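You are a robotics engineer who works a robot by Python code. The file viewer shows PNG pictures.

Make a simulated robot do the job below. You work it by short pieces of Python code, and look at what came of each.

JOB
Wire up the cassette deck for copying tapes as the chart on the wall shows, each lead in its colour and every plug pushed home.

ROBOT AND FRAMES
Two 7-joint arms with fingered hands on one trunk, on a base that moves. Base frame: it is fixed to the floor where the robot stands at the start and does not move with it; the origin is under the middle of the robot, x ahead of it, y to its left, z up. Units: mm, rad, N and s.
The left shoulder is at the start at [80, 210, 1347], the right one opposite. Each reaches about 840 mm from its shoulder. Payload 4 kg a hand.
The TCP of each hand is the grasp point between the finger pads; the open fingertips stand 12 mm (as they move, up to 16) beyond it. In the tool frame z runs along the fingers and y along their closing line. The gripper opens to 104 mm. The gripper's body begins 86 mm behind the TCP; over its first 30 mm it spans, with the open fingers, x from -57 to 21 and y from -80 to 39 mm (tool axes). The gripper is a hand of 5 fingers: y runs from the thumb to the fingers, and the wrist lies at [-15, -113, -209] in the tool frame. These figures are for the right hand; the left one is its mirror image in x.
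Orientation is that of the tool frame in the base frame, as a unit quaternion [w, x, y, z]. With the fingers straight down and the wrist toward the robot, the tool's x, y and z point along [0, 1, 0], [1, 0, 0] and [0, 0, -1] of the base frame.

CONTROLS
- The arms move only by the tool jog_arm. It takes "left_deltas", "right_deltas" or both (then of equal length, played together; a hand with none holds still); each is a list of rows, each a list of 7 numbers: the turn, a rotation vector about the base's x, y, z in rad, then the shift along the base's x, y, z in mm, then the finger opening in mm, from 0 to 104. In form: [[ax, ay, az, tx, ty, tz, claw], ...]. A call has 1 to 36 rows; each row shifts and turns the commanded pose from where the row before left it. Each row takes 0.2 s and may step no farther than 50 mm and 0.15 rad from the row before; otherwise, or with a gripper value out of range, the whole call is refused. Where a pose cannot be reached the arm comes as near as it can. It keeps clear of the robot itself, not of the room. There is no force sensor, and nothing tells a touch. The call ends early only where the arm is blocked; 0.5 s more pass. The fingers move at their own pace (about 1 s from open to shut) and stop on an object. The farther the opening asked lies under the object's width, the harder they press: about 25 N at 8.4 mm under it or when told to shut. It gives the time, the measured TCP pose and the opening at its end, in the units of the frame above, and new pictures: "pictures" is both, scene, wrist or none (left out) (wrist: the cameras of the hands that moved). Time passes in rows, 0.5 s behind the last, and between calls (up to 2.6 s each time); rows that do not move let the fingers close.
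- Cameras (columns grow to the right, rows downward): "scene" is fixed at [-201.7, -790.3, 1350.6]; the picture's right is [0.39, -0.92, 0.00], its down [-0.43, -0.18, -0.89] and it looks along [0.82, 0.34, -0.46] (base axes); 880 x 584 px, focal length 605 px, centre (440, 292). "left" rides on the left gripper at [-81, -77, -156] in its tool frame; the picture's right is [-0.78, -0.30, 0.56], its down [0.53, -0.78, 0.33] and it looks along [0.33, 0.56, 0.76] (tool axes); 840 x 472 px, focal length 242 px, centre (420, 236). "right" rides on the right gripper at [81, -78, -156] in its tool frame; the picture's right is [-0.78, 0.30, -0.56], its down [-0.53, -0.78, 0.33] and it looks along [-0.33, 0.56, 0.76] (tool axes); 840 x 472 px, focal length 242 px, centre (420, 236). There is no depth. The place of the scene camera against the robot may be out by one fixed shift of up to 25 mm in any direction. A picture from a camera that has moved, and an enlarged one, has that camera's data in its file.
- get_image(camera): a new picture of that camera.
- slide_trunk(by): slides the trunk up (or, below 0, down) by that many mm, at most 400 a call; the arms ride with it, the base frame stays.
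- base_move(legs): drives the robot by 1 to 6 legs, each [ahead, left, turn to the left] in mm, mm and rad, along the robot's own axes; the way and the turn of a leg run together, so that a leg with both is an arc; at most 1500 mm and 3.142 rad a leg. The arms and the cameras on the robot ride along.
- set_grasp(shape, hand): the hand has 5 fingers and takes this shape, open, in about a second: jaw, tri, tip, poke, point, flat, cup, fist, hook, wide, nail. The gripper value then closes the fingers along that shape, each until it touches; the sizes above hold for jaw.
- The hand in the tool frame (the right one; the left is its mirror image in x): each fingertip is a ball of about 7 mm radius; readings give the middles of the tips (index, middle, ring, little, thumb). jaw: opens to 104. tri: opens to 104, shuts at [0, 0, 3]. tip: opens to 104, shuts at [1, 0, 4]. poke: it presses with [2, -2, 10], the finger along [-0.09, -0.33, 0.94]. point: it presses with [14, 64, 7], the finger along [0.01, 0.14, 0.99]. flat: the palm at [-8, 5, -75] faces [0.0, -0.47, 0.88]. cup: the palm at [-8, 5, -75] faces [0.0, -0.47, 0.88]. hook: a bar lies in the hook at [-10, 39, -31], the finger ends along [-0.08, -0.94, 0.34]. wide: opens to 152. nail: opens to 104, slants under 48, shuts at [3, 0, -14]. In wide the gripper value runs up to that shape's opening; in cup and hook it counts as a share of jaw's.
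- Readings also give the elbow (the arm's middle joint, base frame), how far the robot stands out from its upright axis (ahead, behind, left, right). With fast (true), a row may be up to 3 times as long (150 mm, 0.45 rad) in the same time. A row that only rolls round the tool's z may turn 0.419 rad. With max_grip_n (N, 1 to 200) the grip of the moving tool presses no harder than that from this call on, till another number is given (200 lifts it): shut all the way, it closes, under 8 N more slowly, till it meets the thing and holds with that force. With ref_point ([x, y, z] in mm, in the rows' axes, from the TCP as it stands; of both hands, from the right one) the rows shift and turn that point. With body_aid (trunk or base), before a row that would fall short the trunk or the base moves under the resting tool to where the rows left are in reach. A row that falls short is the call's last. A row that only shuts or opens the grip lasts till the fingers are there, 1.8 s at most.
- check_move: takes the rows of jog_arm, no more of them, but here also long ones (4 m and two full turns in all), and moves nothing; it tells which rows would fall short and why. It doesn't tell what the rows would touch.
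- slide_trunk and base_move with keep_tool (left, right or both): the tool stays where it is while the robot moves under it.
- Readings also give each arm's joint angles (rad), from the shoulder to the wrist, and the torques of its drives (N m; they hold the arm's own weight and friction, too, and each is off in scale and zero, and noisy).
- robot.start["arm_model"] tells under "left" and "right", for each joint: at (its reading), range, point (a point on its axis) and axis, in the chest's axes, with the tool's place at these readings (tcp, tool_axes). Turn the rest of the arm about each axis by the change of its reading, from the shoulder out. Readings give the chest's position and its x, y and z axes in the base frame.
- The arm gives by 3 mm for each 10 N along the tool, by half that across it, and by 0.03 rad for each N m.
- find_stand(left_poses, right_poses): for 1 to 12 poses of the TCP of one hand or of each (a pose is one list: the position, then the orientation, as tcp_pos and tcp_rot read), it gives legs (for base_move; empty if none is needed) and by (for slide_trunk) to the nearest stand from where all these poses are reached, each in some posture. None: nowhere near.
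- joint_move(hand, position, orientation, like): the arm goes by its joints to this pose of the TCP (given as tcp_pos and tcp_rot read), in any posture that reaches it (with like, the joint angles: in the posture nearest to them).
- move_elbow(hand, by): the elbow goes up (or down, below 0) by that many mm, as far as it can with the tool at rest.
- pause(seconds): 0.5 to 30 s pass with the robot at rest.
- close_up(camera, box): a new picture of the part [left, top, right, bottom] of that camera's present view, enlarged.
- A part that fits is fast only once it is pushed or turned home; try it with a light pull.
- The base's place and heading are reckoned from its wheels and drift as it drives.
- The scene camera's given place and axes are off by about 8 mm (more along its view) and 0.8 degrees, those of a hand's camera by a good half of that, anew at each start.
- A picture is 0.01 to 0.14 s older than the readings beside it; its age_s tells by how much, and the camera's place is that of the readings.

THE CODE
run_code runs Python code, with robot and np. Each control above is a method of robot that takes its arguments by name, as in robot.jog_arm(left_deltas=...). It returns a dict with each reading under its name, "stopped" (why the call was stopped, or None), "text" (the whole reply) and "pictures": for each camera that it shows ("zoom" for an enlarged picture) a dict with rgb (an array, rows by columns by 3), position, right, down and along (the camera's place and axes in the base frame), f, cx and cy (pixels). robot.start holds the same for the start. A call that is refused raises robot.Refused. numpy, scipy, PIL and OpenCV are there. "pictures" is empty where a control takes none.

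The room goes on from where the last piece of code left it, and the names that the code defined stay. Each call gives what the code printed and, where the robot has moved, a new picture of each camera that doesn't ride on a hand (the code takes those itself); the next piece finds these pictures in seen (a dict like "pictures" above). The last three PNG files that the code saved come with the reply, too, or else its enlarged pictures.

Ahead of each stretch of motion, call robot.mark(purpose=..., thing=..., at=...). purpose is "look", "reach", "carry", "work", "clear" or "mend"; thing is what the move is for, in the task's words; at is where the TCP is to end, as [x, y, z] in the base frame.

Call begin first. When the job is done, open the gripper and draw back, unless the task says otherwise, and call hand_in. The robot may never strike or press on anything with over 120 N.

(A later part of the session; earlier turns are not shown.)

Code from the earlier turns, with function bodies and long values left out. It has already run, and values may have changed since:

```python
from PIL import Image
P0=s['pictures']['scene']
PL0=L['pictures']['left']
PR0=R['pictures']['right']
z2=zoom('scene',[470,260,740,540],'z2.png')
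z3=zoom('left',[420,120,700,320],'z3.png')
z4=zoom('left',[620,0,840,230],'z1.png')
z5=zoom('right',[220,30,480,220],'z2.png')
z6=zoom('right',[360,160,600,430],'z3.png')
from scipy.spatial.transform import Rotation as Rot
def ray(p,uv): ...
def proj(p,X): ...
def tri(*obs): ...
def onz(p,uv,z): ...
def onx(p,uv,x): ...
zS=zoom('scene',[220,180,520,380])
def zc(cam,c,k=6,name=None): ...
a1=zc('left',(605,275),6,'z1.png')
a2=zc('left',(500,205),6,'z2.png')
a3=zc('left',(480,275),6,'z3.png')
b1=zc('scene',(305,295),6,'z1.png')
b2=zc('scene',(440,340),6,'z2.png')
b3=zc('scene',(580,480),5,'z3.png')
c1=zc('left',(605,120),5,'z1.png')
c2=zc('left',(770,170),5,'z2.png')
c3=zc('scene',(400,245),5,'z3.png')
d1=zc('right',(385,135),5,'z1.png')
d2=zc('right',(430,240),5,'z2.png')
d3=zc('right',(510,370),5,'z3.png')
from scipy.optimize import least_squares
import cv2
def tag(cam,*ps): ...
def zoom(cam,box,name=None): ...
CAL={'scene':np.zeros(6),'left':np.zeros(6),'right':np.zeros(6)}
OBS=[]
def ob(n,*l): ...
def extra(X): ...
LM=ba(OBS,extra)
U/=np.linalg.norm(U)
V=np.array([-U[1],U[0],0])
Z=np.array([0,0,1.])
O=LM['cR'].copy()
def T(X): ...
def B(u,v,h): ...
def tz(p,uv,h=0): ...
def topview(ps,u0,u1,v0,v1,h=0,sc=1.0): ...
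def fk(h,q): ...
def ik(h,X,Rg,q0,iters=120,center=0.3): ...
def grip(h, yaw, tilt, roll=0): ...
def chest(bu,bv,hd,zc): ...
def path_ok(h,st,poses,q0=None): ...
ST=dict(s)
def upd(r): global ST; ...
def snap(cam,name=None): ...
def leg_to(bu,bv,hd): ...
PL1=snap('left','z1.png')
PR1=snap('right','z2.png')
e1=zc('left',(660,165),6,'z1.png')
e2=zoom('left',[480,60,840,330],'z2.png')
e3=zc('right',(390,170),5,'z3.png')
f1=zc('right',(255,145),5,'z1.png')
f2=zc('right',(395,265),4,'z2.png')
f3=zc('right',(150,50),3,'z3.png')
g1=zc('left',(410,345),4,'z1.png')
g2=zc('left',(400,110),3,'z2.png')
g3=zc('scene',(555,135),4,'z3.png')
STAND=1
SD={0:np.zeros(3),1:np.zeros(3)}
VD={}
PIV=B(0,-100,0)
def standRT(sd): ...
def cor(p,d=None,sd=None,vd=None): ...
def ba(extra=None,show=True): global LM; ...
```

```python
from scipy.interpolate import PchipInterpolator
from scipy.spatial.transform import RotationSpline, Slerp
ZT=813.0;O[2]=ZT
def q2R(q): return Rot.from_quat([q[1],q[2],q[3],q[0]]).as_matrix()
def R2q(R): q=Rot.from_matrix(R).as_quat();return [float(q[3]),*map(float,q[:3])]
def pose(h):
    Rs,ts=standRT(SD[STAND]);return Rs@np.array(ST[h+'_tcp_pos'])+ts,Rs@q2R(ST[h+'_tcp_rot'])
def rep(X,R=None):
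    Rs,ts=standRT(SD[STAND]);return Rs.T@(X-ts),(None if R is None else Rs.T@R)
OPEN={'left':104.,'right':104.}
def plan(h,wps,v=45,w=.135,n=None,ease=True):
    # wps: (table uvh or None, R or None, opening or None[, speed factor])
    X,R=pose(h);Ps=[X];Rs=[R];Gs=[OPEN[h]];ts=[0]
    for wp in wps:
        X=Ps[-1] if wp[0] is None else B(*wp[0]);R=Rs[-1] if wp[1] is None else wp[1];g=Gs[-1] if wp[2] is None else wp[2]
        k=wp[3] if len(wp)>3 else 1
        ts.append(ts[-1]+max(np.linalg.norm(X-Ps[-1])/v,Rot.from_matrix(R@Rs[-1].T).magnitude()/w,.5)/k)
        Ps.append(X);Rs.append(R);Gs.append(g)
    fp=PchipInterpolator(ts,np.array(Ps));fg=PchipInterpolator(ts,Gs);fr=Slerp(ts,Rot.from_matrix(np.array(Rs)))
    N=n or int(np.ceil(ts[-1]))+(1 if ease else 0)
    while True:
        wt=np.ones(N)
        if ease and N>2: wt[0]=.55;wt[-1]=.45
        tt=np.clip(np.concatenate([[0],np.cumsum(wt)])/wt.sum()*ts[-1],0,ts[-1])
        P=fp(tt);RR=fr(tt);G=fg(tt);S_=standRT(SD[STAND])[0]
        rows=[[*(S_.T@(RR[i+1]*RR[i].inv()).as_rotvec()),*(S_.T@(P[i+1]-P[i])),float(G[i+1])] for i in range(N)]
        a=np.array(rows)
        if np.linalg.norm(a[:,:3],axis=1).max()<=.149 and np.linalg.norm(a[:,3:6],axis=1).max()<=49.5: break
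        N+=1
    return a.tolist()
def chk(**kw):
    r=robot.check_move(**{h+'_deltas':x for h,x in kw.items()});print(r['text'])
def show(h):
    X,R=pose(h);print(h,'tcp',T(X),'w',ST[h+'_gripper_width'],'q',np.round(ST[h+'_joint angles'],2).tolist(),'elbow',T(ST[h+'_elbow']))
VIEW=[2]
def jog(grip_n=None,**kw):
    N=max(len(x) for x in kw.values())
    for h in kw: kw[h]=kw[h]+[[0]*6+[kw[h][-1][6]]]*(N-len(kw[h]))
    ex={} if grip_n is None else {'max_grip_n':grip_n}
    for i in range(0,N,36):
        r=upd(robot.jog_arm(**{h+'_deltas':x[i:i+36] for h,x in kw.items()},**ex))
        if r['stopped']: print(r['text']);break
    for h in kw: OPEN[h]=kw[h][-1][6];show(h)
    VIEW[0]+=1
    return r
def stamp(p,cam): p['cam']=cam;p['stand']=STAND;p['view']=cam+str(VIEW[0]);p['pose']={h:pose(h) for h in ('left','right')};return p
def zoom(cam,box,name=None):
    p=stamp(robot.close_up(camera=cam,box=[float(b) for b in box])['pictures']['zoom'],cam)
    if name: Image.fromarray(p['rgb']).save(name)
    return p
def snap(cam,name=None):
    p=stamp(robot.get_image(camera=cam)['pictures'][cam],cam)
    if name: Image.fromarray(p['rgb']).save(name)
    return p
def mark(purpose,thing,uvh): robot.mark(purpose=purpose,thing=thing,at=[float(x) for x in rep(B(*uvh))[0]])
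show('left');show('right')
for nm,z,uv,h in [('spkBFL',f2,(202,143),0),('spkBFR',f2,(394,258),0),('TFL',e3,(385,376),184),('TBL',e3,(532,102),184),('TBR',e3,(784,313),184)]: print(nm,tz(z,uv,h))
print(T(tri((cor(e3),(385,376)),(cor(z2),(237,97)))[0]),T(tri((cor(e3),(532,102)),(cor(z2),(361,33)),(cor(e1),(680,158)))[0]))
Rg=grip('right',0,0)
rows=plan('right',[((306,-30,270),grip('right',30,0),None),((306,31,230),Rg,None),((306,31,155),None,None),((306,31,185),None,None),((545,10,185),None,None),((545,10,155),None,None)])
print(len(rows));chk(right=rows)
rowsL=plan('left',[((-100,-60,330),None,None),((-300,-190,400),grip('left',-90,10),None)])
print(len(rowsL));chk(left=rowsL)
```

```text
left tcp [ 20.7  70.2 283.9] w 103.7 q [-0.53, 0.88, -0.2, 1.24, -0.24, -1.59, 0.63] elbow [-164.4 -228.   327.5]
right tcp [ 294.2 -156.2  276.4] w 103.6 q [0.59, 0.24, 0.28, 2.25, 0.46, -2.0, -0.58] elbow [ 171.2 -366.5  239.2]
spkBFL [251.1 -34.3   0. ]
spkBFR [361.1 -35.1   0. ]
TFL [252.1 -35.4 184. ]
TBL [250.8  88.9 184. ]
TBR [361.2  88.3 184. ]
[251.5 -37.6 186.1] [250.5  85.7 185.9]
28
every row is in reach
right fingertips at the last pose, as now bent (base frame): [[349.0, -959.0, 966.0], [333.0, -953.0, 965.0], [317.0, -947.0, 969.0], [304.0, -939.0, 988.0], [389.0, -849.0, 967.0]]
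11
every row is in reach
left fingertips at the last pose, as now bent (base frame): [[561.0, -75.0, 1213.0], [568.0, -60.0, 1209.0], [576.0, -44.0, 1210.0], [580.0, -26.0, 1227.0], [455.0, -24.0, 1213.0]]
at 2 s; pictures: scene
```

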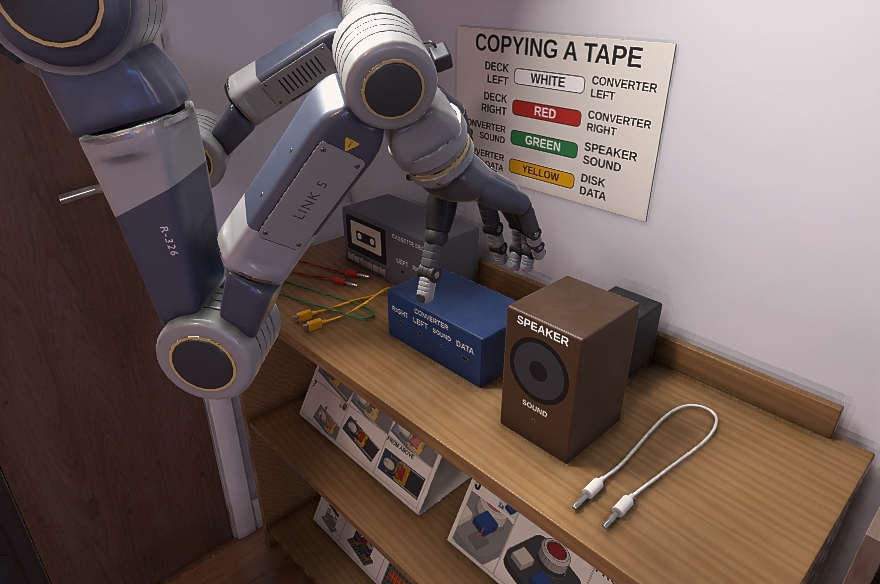

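```python
WR=[('m',(306,30,200),0,0,0),('m',(100,-100,200),50,20,0),('m',(-100,-150,150),100,20,0),('g',(-385,-73,10),103,30,0),('m',(-200,-100,60),80,25,0),('m',(0,-60,60),40,30,0),('cS',(98,-14,43),0,30,0),('m',(0,-100,100),90,25,0),('y',(-150,-75,10),180,25,0),('m',(-100,-100,60),120,30,0),('m',(0,-60,60),60,30,0),('cD',(147,-14,43),0,30,0),('disk',(277,115,43),0,30,0),('sS',(307,-80,43),0,30,15),('dL',(-144,115,43),0,30,0)]
WL=[('park',(-390,-100,470),-90,0,0),('r',(-255,70,10),-75,25,0),('m',(-150,0,60),-40,25,0),('dR',(-94,115,43),0,25,20),('cR',(0,-14,43),0,25,15)]
for st in [(-60,-495,0,1347),(-60,-495,0,1280)]:
    print(st)
    for n,q,e,m,el in path_ok('right',st,WR)+path_ok('left',st,WL):
        if n!='m': print('  ',n,q.round(2).tolist(),round(e,3),round(m,2),el)
Rp=Rot.from_rotvec(U*np.radians(25)).as_matrix()@grip('left',-90,0)
print(Rp[:,2]@V)
rowsL=plan('left',[((-150,0,370),None,None),((-380,-40,430),Rp,None)])
print(len(rowsL));chk(left=rowsL)
```

```text
(-60, -495, 0, 1347)
   g [-1.13, 1.01, 2.2, 0.29, 1.0, 0.06, -2.24] 0.0 0.25 [ -94.1 -321.7  385.1]
   cS [-1.45, 0.74, 1.82, 1.28, 1.49, 0.82, -0.99] 0.0 0.42 [ -58.2 -412.1  316.2]
   y [-0.04, 0.05, -0.13, 1.64, 2.84, 1.04, -2.98] 1.947 0.02 [ 151.4 -420.8  233.9]
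   cD [-0.94, 0.11, 0.63, 1.35, 2.27, 1.29, -0.9] 0.0 0.6 [ 127.8 -416.6  234.6]
   disk [-0.53, 0.73, 1.35, 0.9, 1.65, 0.62, -1.34] 0.0 0.86 [  33.  -257.7  307.9]
   sS [-1.26, 0.44, 2.11, 1.64, 2.81, 0.82, -2.19] 0.0 0.06 [  14.3 -391.8  266.7]
   dL [-0.51, 1.14, 1.22, 0.05, 0.95, 1.58, 0.02] 1.131 0.02 [   0.2 -191.8  403.1]
   park [1.48, 1.57, -0.93, 2.02, 1.52, -1.6, 0.52] 0.0 0.38 [-571.7 -407.2  520.9]
   r [0.81, 0.38, -1.02, 1.09, 0.54, -0.57, 0.37] 0.0 1.05 [-356.8 -359.   251.8]
   dR [-0.72, 0.8, 0.75, 0.62, -1.01, -1.1, 2.25] 0.0 0.58 [-125.6 -271.2  315.9]
   cR [-1.28, 0.76, 1.11, 0.83, -1.26, -1.25, 2.46] 0.0 0.55 [ -73.7 -376.8  311.4]
(-60, -495, 0, 1280)
   g [-1.29, 0.77, 0.85, 0.69, -0.51, -0.51, 0.68] 0.0 0.58 [ -48.  -376.2  243.7]
   cS [-1.06, 0.21, 0.64, 1.49, -0.92, -1.51, 2.15] 0.0 0.5 [ 101.7 -404.6  170.8]
   y [-0.29, 0.73, -0.28, 0.66, 0.96, -1.46, -1.08] 0.0 0.54 [ 100.7 -237.7  231.7]
   cD [-0.4, 0.11, 0.02, 1.56, -0.79, -1.49, 2.12] 0.0 0.51 [ 143.9 -406.8  167.1]
   disk [-0.37, 0.53, 0.68, 1.13, -0.95, -1.0, 1.7] 0.0 1.0 [  86.8 -292.9  201.1]
   sS [-0.33, -0.15, 0.65, 1.85, -0.2, -1.2, 1.54] 0.0 0.72 [ 156.8 -477.9  173. ]
   dL [-0.73, 1.36, 0.21, 0.05, -1.06, -1.32, 2.93] 0.457 0.02 [ -45.9 -214.4  361.9]
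   park [1.44, 1.74, -0.79, 1.87, 1.66, -1.69, 0.51] 0.0 0.32 [-569.  -392.8  502.3]
   r [0.87, 0.38, -1.01, 1.32, 0.47, -0.79, 0.45] 0.0 1.0 [-360.1 -364.3  184.8]
   dR [-0.84, 0.86, 0.91, 0.86, -1.06, -1.23, 2.07] 0.0 0.78 [ -97.8 -283.7  261.7]
   cR [-1.37, 0.83, 1.17, 1.05, -1.29, -1.36, 2.29] 0.0 0.5 [ -55.4 -392.4  259.5]
0.4226182617406994
11
every row is in reach
left fingertips at the last pose, as now bent (base frame): [[726.0, -57.0, 1267.0], [734.0, -42.0, 1267.0], [740.0, -26.0, 1271.0], [736.0, -8.0, 1287.0], [630.0, -10.0, 1219.0]]
at 2 s; pictures: scene
```

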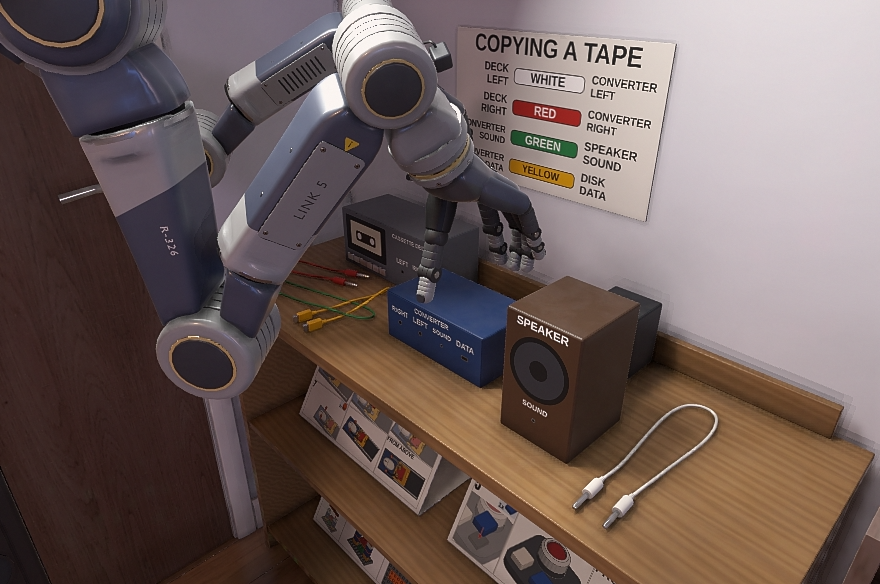

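```python
mark('reach','speaker',(306,30,225))
r=upd(robot.set_grasp(shape='wide',hand='right'));OPEN['right']=152.
print(ST['right_fingertips'],ST['right_gripper_width'])
rows=plan('right',[((303,-50,262),grip('right',35,0),None),((306,30,225),Rg,None)])
rowsL=plan('left',[((-330,120,375),grip('left',-90,0),None)],n=len(rows))
print(len(rows),len(rowsL))
jog(right=rows,left=rowsL)
h1=snap('right','z1.png');h2=snap('left','z2.png');h3=zc('scene',(560,260),3,'z3.png')
print(ST['right_joint torques'])
```

```text
[[6.1, 82.1, -13.7], [-11.1, 80.8, -11.5], [-27.7, 80.0, -13.6], [-44.6, 73.3, -32.2], [-0.2, -83.2, -13.8]] 147.3
13 13
right tcp [304.   29.9 227.9] w 151.7 q [0.06, 0.67, 0.06, 1.36, -0.72, -1.86, 1.18] elbow [ 157.3 -242.4  286.3]
left tcp [-329.   120.   373.9] w 103.7 q [0.13, 0.98, 0.05, 1.42, 0.06, -1.76, -0.14] elbow [-300.4 -183.5  350.6]
[-0.31, 11.75, -0.64, 4.24, -0.87, 0.24, -0.01]
at 7 s; pictures: scene, z1.png, z2.png, z3.png
```

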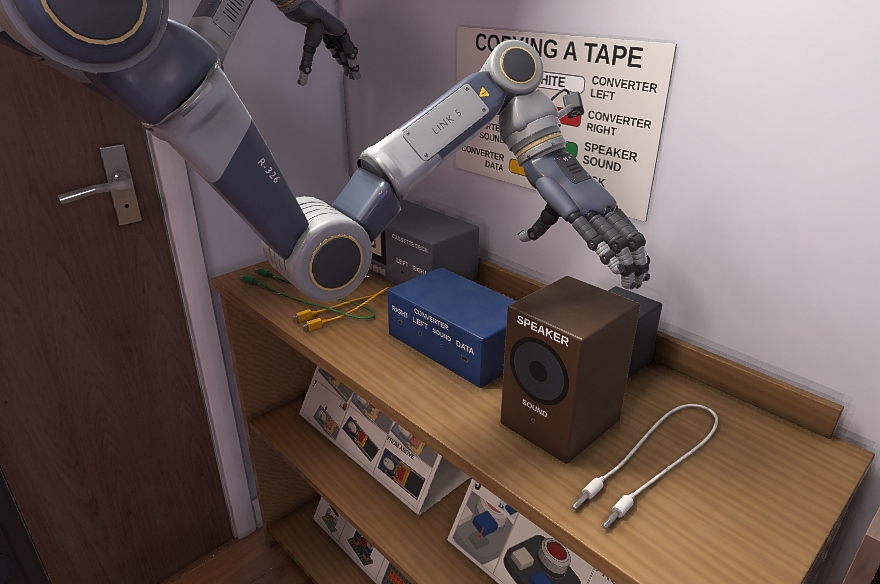

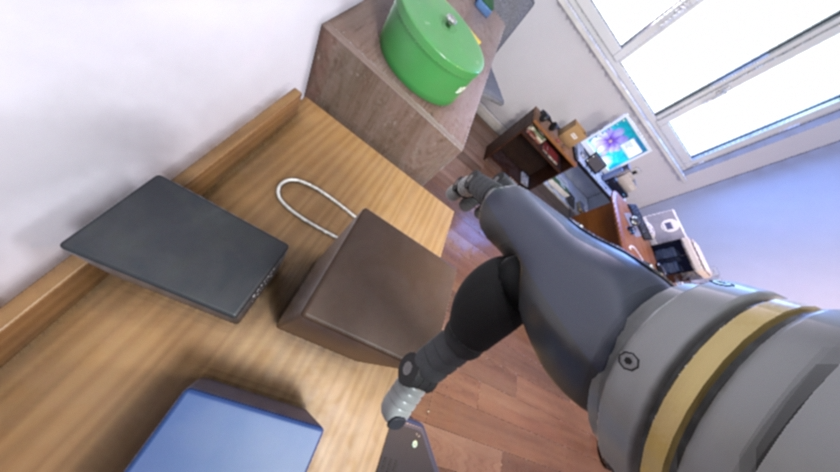

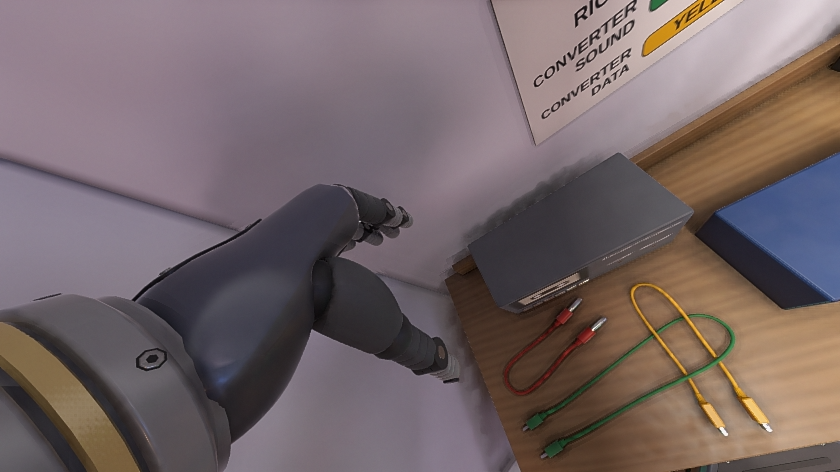

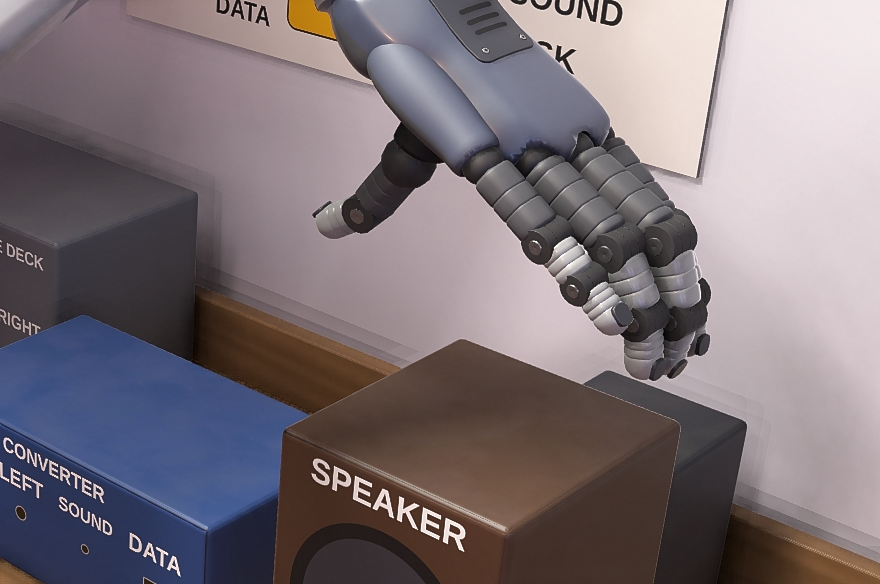

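```python
i1=zc('left',(560,425),6,'z1.png');i2=zc('left',(735,405),6,'z2.png');i3=zc('left',(600,300),4,'z3.png')
i4=zc('left',(640,50),3)
for z,ks in ((i1,['gr1tip','gr2tip']),(i3,['red1tip','red2tip','dL','dR'])):
    print([(k,proj(cor(z),LM[k])) for k in ks])
```

```text
[('gr1tip', array([233.4, 276.2])), ('gr2tip', array([344.5, 442.4]))]
[('red1tip', array([365. , 230.2])), ('red2tip', array([466.8, 309.3])), ('dL', array([523.2,  82.8])), ('dR', array([660.1,  18.5]))]
at 7 s; pictures: z1.png, z2.png, z3.png
```

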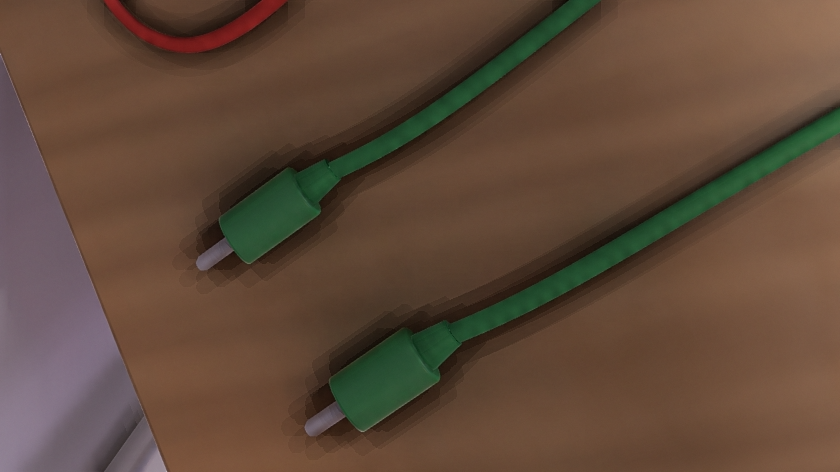

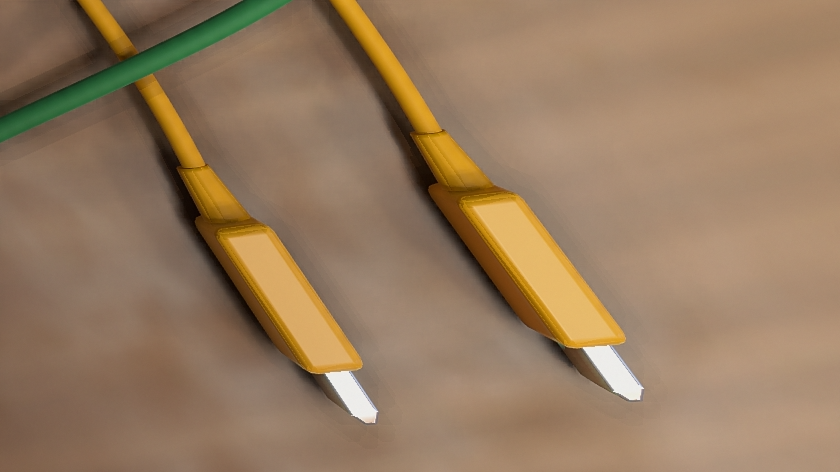

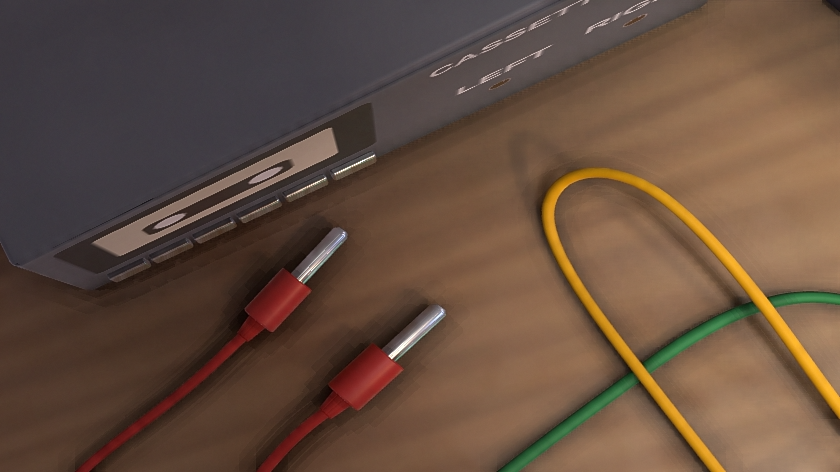

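```python
ob('gr1tip',(i1,(198,267)));ob('gr2tip',(i1,(307,432)));ob('red1tip',(i3,(343,230)));ob('red2tip',(i3,(442,308)))
ob('dL',(i3,(499.5,84.5)));ob('dR',(i3,(635,21)));ob('reelL',(i3,(170,221)));ob('reelR',(i3,(266,175)))
ba(extra)
j1=zc('right',(265,285),6,'z1.png');j2=zc('right',(330,230),4,'z2.png')
Image.fromarray(i4['rgb']).save('z3.png')
```

```text
scene [ -0.4  -4.5 -13.8] [-0.08, 0.4, -0.15] sd [3.5 2.9 3.6]
left [2.3 0.1 3.8] [0.17, 0.13, -0.14] sd [2.2 2.2 2.2]
right [ 1.6 -1.2 -3.3] [-0.04, -0.14, 0.3] sd [2.1 2.2 2.1]
stands {0: ([0.0, 0.0], 0.0), 1: ([-1.7, -3.6], -0.62)}
views {'left0': (0.5, 0.07), 'left1': (0.4, 0.15), 'left3': (0.3, 0.15), 'right0': (0.4, 0.06), 'right1': (0.4, 0.05)}
cD [150.3   3.5  33.9] [0.1, 0.0, 0.1] sdz 2.7
cL [50.7  3.9 33.7] [0.2, 0.1, 0.1, 0.2] sdz 2.7
cR [ 1.2  3.8 33.9] [0.0, 0.1, 0.1, 0.0] sdz 2.7
cS [100.5   3.6  33.9] [0.1, 0.1, 0.1] sdz 2.7
chA [184.9 290.5 225. ] [0.2, 0.1] sdz 2.6
chD [ 63.9 293.7 344.5] [0.2, 0.1] sdz 2.5
chK [181.3 289.9 248. ] [0.9, 0.4] sdz 2.6
chO [ 63.2 298.2 238.4] [0.1, 0.1] sdz 2.7
chT [-30.8 287.4 340. ] [1.9, 0.3] sdz 2.7
convTFL [-31.7   5.7  81.7] [0.4, 0.0, 0.4] sdz 2.6
dL [-143.9  134.7   33.6] [0.1, 0.1, 0.0, 0.3, 0.1, 0.2] sdz 2.7
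dR [-94.1 134.5  33.8] [0.4, 0.2, 0.1, 0.2, 0.1] sdz 2.8
deckK [-71.2 134.1  97.7] [0.2, 0.1, 0.5, 0.8, 0.3] sdz 2.6
gr1tip [-422.   -35.8   -0.9] [0.6, 0.2, 0.3, 0.1] sdz 2.8
gr2tip [-412.5  -74.4   -1.1] [0.4, 0.2, 0.2, 0.0] sdz 2.7
red1tip [-222.9  113.6    1.5] [0.3, 0.2, 0.0, 0.1, 0.2] sdz 2.8
red2tip [-209.5   71.5    1.2] [0.4, 0.4, 0.4, 0.1, 0.2] sdz 2.8
reelL [-279.4  135.    68.4] [0.1, 0.1, 0.5, 0.2] sdz 2.7
reelR [-237.4  135.1   68.5] [0.2, 0.2, 0.2, 0.1] sdz 2.7
sS [312.2 -35.3  33.7] [0.2, 0.0, 0.1] sdz 2.7
spk [312.2 -34.8 111.4] [0.1, 0.2, 0.3] sdz 2.5
tableFL [-455.2 -117.2   -6. ] [2.0, 0.2, 0.1] sdz 2.8
wh1tip [418.7 -91.3   1.6] [0.1, 0.1, 0.1] sdz 2.8
wh2tip [458.4 -89.8   1.3] [0.1, 0.2, 0.2] sdz 2.8
at 7 s; pictures: z1.png, z2.png, z3.png
```

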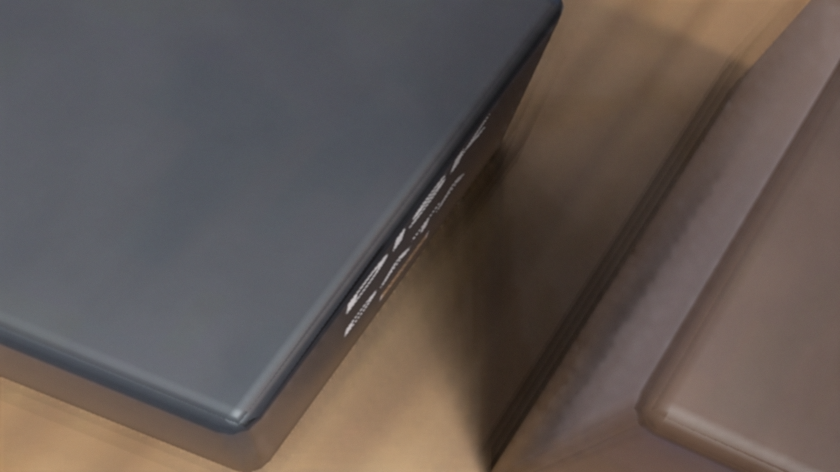

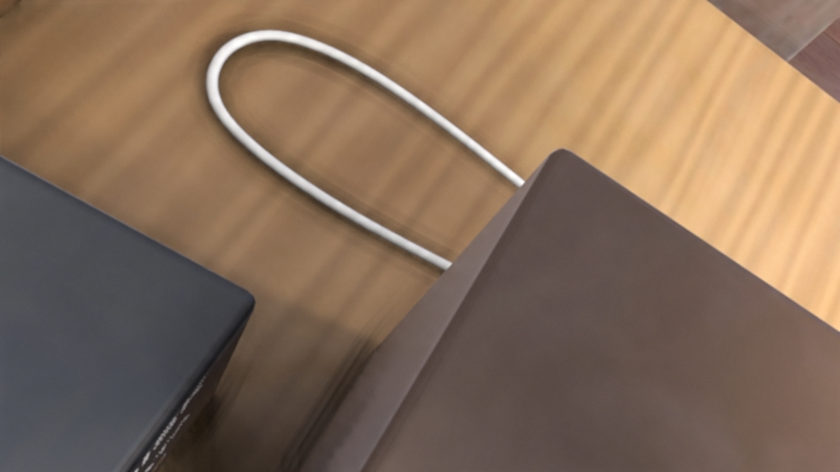

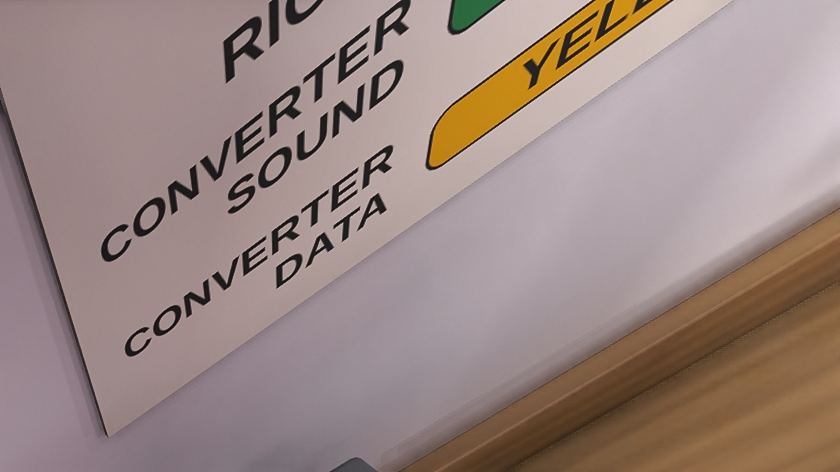

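```python
def reframe():
    global U,V,O,ZT
    U=LM['cD']-LM['cR'];U[2]=0;U/=np.linalg.norm(U);V=np.array([-U[1],U[0],0])
    ZT=np.mean([LM[k][2] for k in ('cR','cL','cS','cD')])-40;O=LM['cR'].copy();O[2]=ZT;print('ZT',ZT)
reframe()
def t2(*o): X,e=tri(*[(cor(p),uv) for p,uv in o]);return T(X),e
print('TFL',t2((e3,(385,376)),(z2,(237,97))));print('TBL',t2((e3,(532,102)),(z2,(361,33)),(e1,(680,158)),(j1,(642,410))));print('TBR',t2((e3,(784,313)),(z2,(513,91)),(j2,(561,149))))
print('disk TFL',t2((e1,(268,314)),(j1,(237,417)),(e3,(434,152))))
show('right')
def tips(h):
    X,R=pose(h);return np.array(ST[h+'_fingertips'])@R.T+X
def draw(p,pts=(),balls=(),lines=(),name=None):
    q=cor(p);im=np.ascontiguousarray(p['rgb'].copy())
    for X in pts:
        u=proj(q,X)-.5;cv2.drawMarker(im,(int(round(u[0])),int(round(u[1]))),(255,0,255),cv2.MARKER_CROSS,13,1)
    for X in balls:
        u=proj(q,X)-.5;r=7*q['f']/((X-q['position'])@q['along']);cv2.circle(im,(int(u[0]),int(u[1])),int(r),(0,255,0),1,cv2.LINE_AA)
    for a,b in lines:
        u=proj(q,a)-.5;w=proj(q,b)-.5;cv2.line(im,tuple(int(round(x*8)) for x in u),tuple(int(round(x*8)) for x in w),(0,255,255),1,cv2.LINE_AA,3)
    if name: Image.fromarray(im).save(name)
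    return im
print(ST['right_fingertips'])
k1=zc('scene',(580,250),4);draw(k1,balls=tips('right'),name='z1.png')
k2=zc('left',(420,290),2);draw(k2,balls=tips('left'),name='z2.png')
k3=zc('right',(420,300),1.7);draw(k3,balls=tips('right'),name='z3.png')
```

```text
ZT 806.8606174331366
TFL (array([256.1, -37.8, 188.1]), [0.4, 0.4])
TBL (array([255.7,  87.7, 188. ]), [0.7, 0.4, 1.1, 1.3])
TBR (array([366.6,  87.6, 188.4]), [0.3, 0.6, 0.3])
disk TFL (array([243.8, 129.7, 107.6]), [1.0, 0.9, 0.5])
right tcp [306.6  28.1 234. ] w 151.7 q [0.06, 0.67, 0.06, 1.36, -0.72, -1.86, 1.18] elbow [ 156.7 -245.9  292.4]
[[5.9, 82.6, -15.3], [-10.4, 82.9, -12.4], [-27.8, 83.3, -17.6], [-46.2, 77.4, -37.2], [0.3, -82.8, -14.9]]
at 7 s; pictures: z1.png, z2.png, z3.png
```

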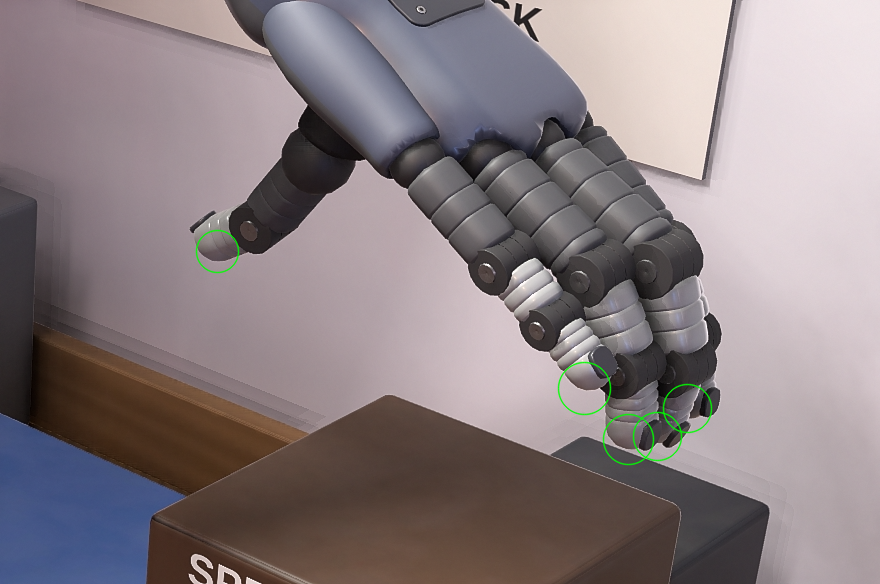

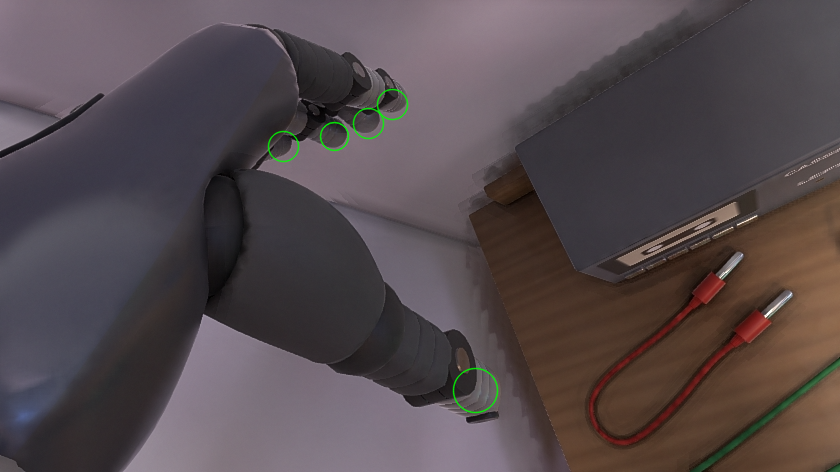

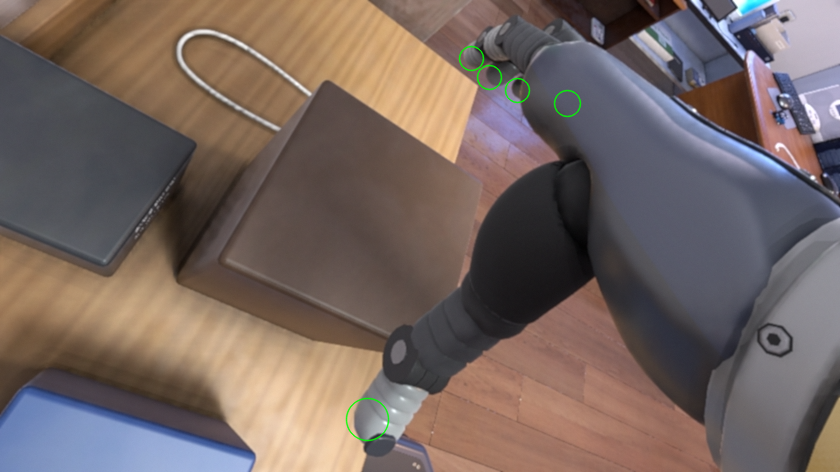

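```python
KN=[]
for X,uv in zip(tips('right')[[2,3,4]],[(628,427),(588,367),(216,239)]):
    KN.append((k1,rep(X)[0],np.array(uv,float)))
mark('reach','speaker',(311.5,30,161))
rows=plan('right',[((311.5,30,161),grip('right',0,0),None)],v=30)
rows+=[[0]*6+[130.],[0]*6+[112.],[0]*6+[95.]]
jog(right=rows)
print(ST['right_fingertips'],ST['right_joint torques'])
zc('scene',(570,300),3,'z1.png');snap('right','z2.png');
```

```text
right tcp [309.2  32.5 156.8] w 150.0 q [0.07, 0.58, 0.09, 1.23, -0.68, -1.67, 1.31] elbow [ 155.3 -271.1  277.4]
[[5.7, 80.2, -13.2], [-11.1, 81.0, -11.6], [-27.7, 78.3, -11.8], [-44.5, 73.5, -33.1], [0.3, -82.8, -14.9]] [0.97, 9.19, 0.18, 2.81, -1.17, 0.11, 0.0]
at 24 s; pictures: scene, z1.png, z2.png
```

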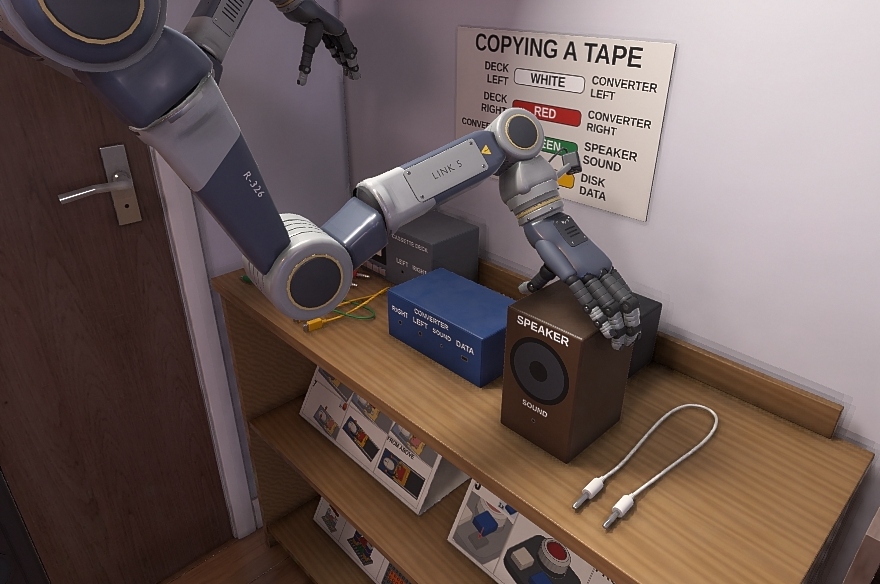

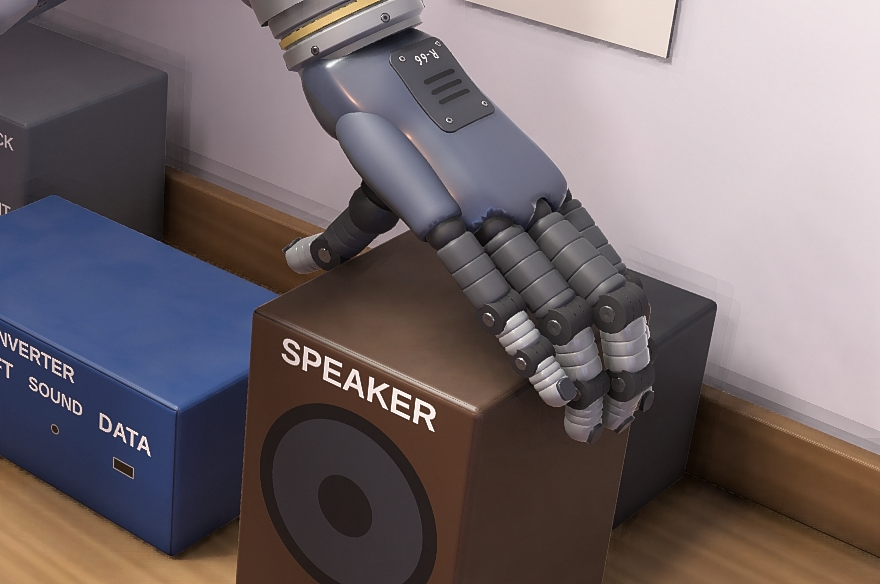

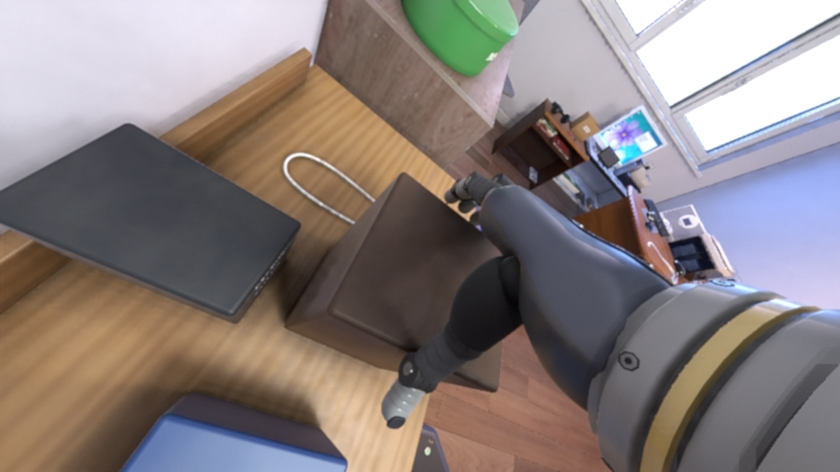

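```python
print(r['text'] if False else ST['text'])
zc('scene',(540,285),6,'z1.png');zc('right',(440,350),3,'z2.png');k4=zc('scene',(610,315),6);draw(k4,balls=tips('right'),name='z3.png');
```

```text
time_s: 23.1
left_tcp_pos: [806.6, -139.8, 1187.3]
left_tcp_rot: [0.0, 0.833, 0.553, 0.0]
left_gripper_width: 103.7
left_shape: jaw
left_fingertips: [[-5.2, 58.0, 2.7], [10.8, 58.9, 4.3], [27.8, 60.3, -0.5], [42.5, 57.5, -18.7], [0.5, -59.2, 1.6]]
left_joint angles: [0.126, 0.983, 0.052, 1.419, 0.059, -1.763, -0.141]
left_joint torques: [0.21, 13.35, 0.18, 3.93, 0.13, 0.78, 0.06]
left_elbow: [518.9, -50.6, 1163.6]
right_tcp_pos: [481.9, -694.6, 963.7]
right_tcp_rot: [-0.004, 0.981, -0.196, 0.001]
right_gripper_width: 150.0
right_shape: wide
right_fingertips: [[5.7, 80.2, -13.2], [-11.1, 81.0, -11.6], [-27.7, 78.3, -11.8], [-44.5, 73.5, -33.1], [0.3, -82.8, -14.9]]
right_joint angles: [0.068, 0.583, 0.086, 1.227, -0.681, -1.67, 1.309]
right_joint torques: [0.97, 9.19, 0.18, 2.81, -1.17, 0.11, 0.0]
right_elbow: [260.0, -435.7, 1084.3]
right joints allow a turn about the tool's z of: [1.396, -3.491]
trunk travel left (down, up): [-722.0, 118.0]
robot x, y, heading: [137.7, -146.5, -0.399]
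stands out: [693.0, 270.0, 327.0, 469.0]
chest position: [139.9, -146.6, 1346.2]
chest axes: [[0.9224, -0.3863, -0.0025], [0.3863, 0.9224, -0.0009], [0.0026, -0.0001, 1.0]]
at 28 s; pictures: z1.png, z2.png, z3.png
```

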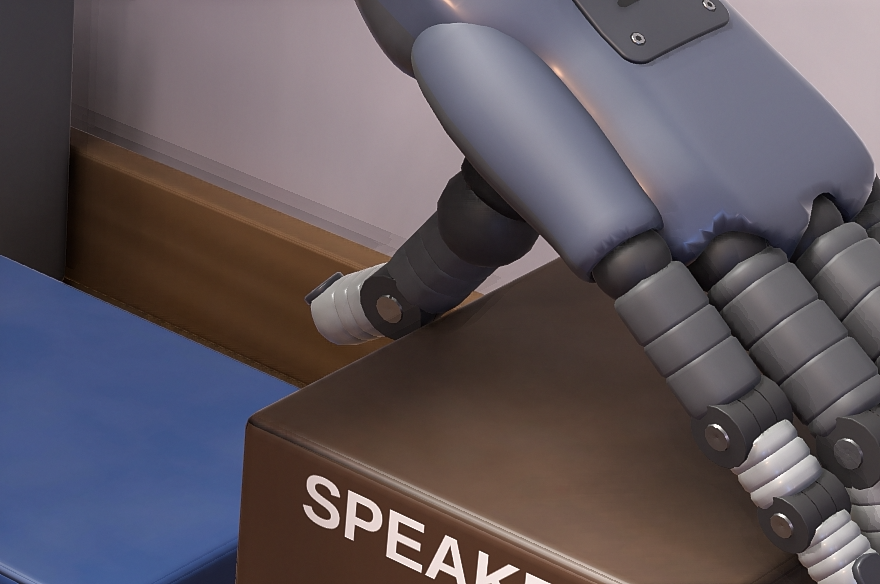

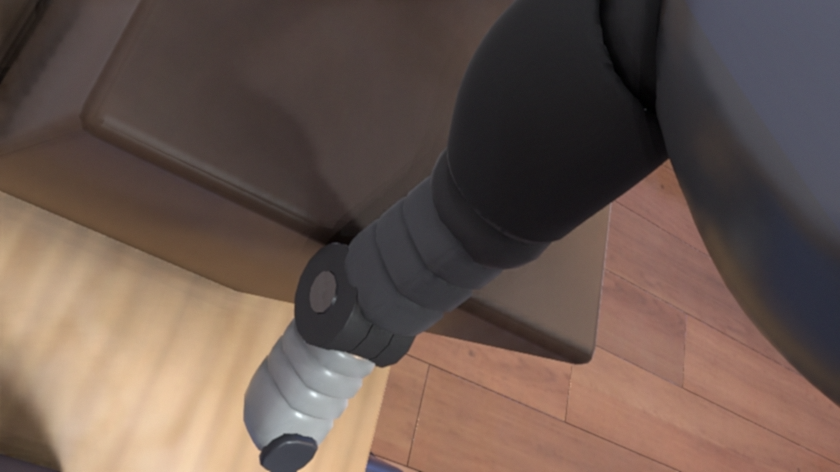

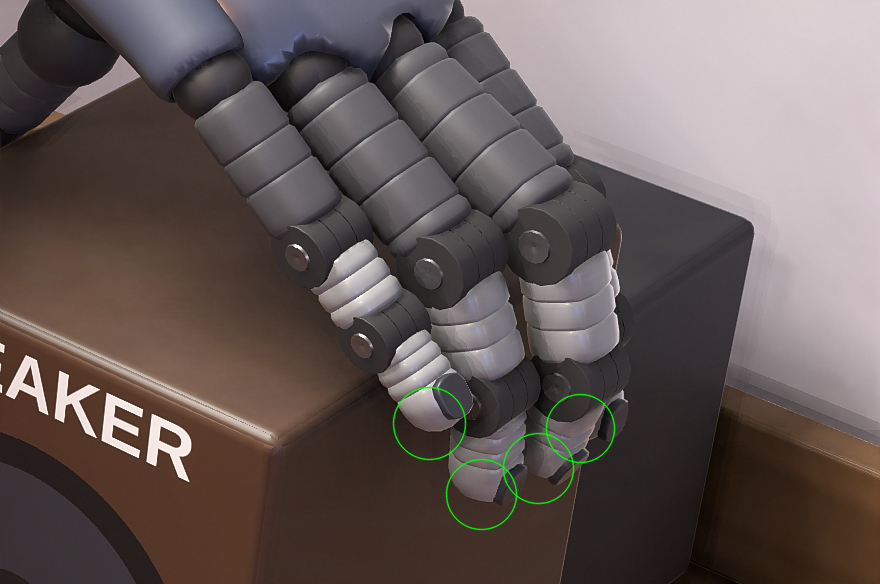

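```python
def rel(h,d=(0,0,0),rot=(0,0,0),g=None,n=1):
    S_=standRT(SD[STAND])[0];d=S_.T@(d[0]*U+d[1]*V+d[2]*Z);w=S_.T@np.radians(rot[0]*U+rot[1]*V+rot[2]*Z)
    g0=OPEN[h];g=g0 if g is None else g
    return [[*(w/n),*(d/n),float(g)] for i in range(n)]
mark('mend','speaker',(310,31,175))
rows=rel('right',(1,-1,9),g=152)+rel('right',(0,0,9),g=150)+rel('right',g=98)
jog(right=rows)
print(ST['right_fingertips'],ST['right_joint torques'])
zc('scene',(570,300),4,'z1.png');zc('right',(420,290),2,'z2.png');
```

```text
right tcp [315.1  28.9 176.4] w 109.0 q [0.07, 0.6, 0.09, 1.27, -0.69, -1.72, 1.27] elbow [ 155.7 -263.2  282.2]
[[6.0, 56.6, 1.9], [-11.3, 57.1, 3.6], [-27.8, 58.4, -0.2], [-42.2, 48.3, -15.2], [0.2, -67.3, -1.8]] [-1.19, 10.81, -0.64, 3.02, -0.2, 0.11, 0.15]
at 30 s; pictures: scene, z1.png, z2.png
```

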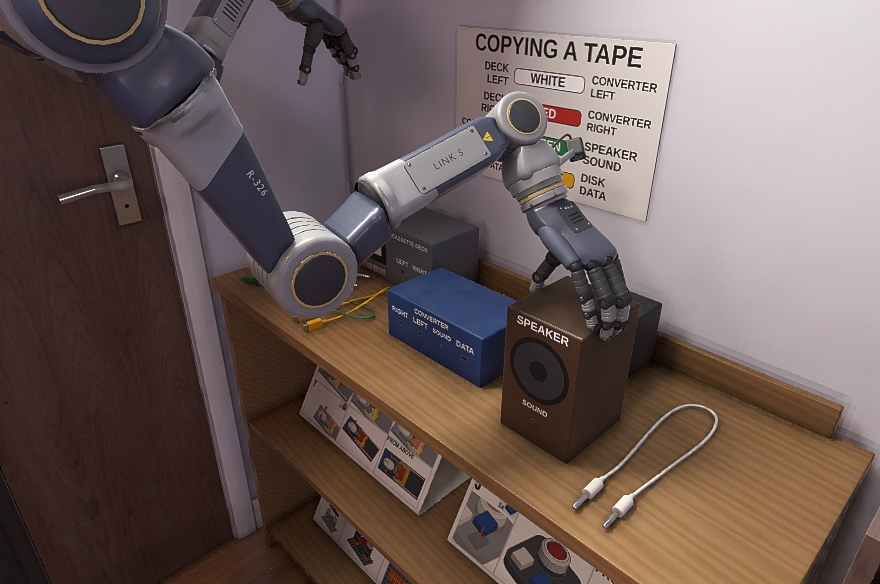

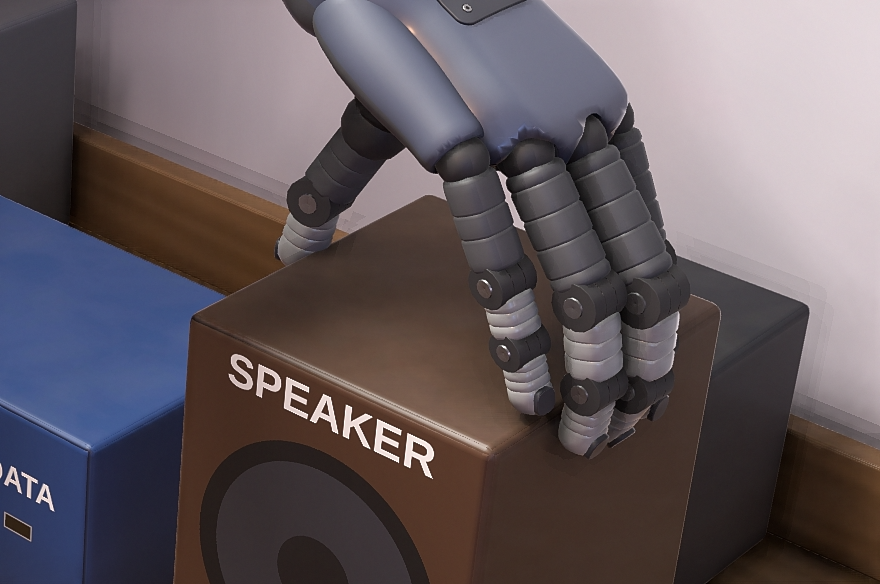

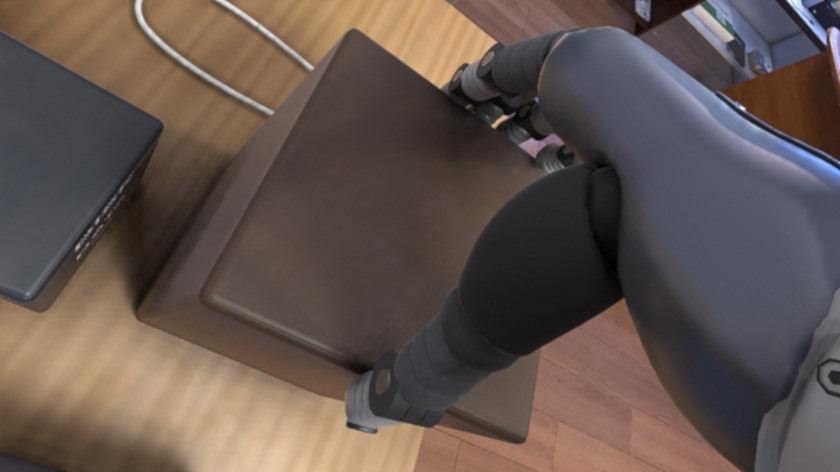

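```python
mark('carry','speaker',(315,29,200))
jog(right=rel('right',(0,0,24),n=4))
print(ST['right_fingertips'],ST['right_joint torques'])
zc('scene',(570,370),2.5,'z1.png');zc('right',(420,290),2,'z2.png');
```

```text
right tcp [313.1  29.5 200.4] w 108.1 q [0.07, 0.63, 0.08, 1.32, -0.7, -1.78, 1.23] elbow [ 154.8 -257.2  286.1]
[[5.2, 57.6, 1.5], [-11.3, 57.1, 3.6], [-28.1, 56.7, 0.3], [-42.8, 48.4, -13.8], [4.1, -66.8, -1.0]] [-0.41, 19.72, -1.95, 8.93, -2.6, 1.08, 0.2]
at 33 s; pictures: scene, z1.png, z2.png
```

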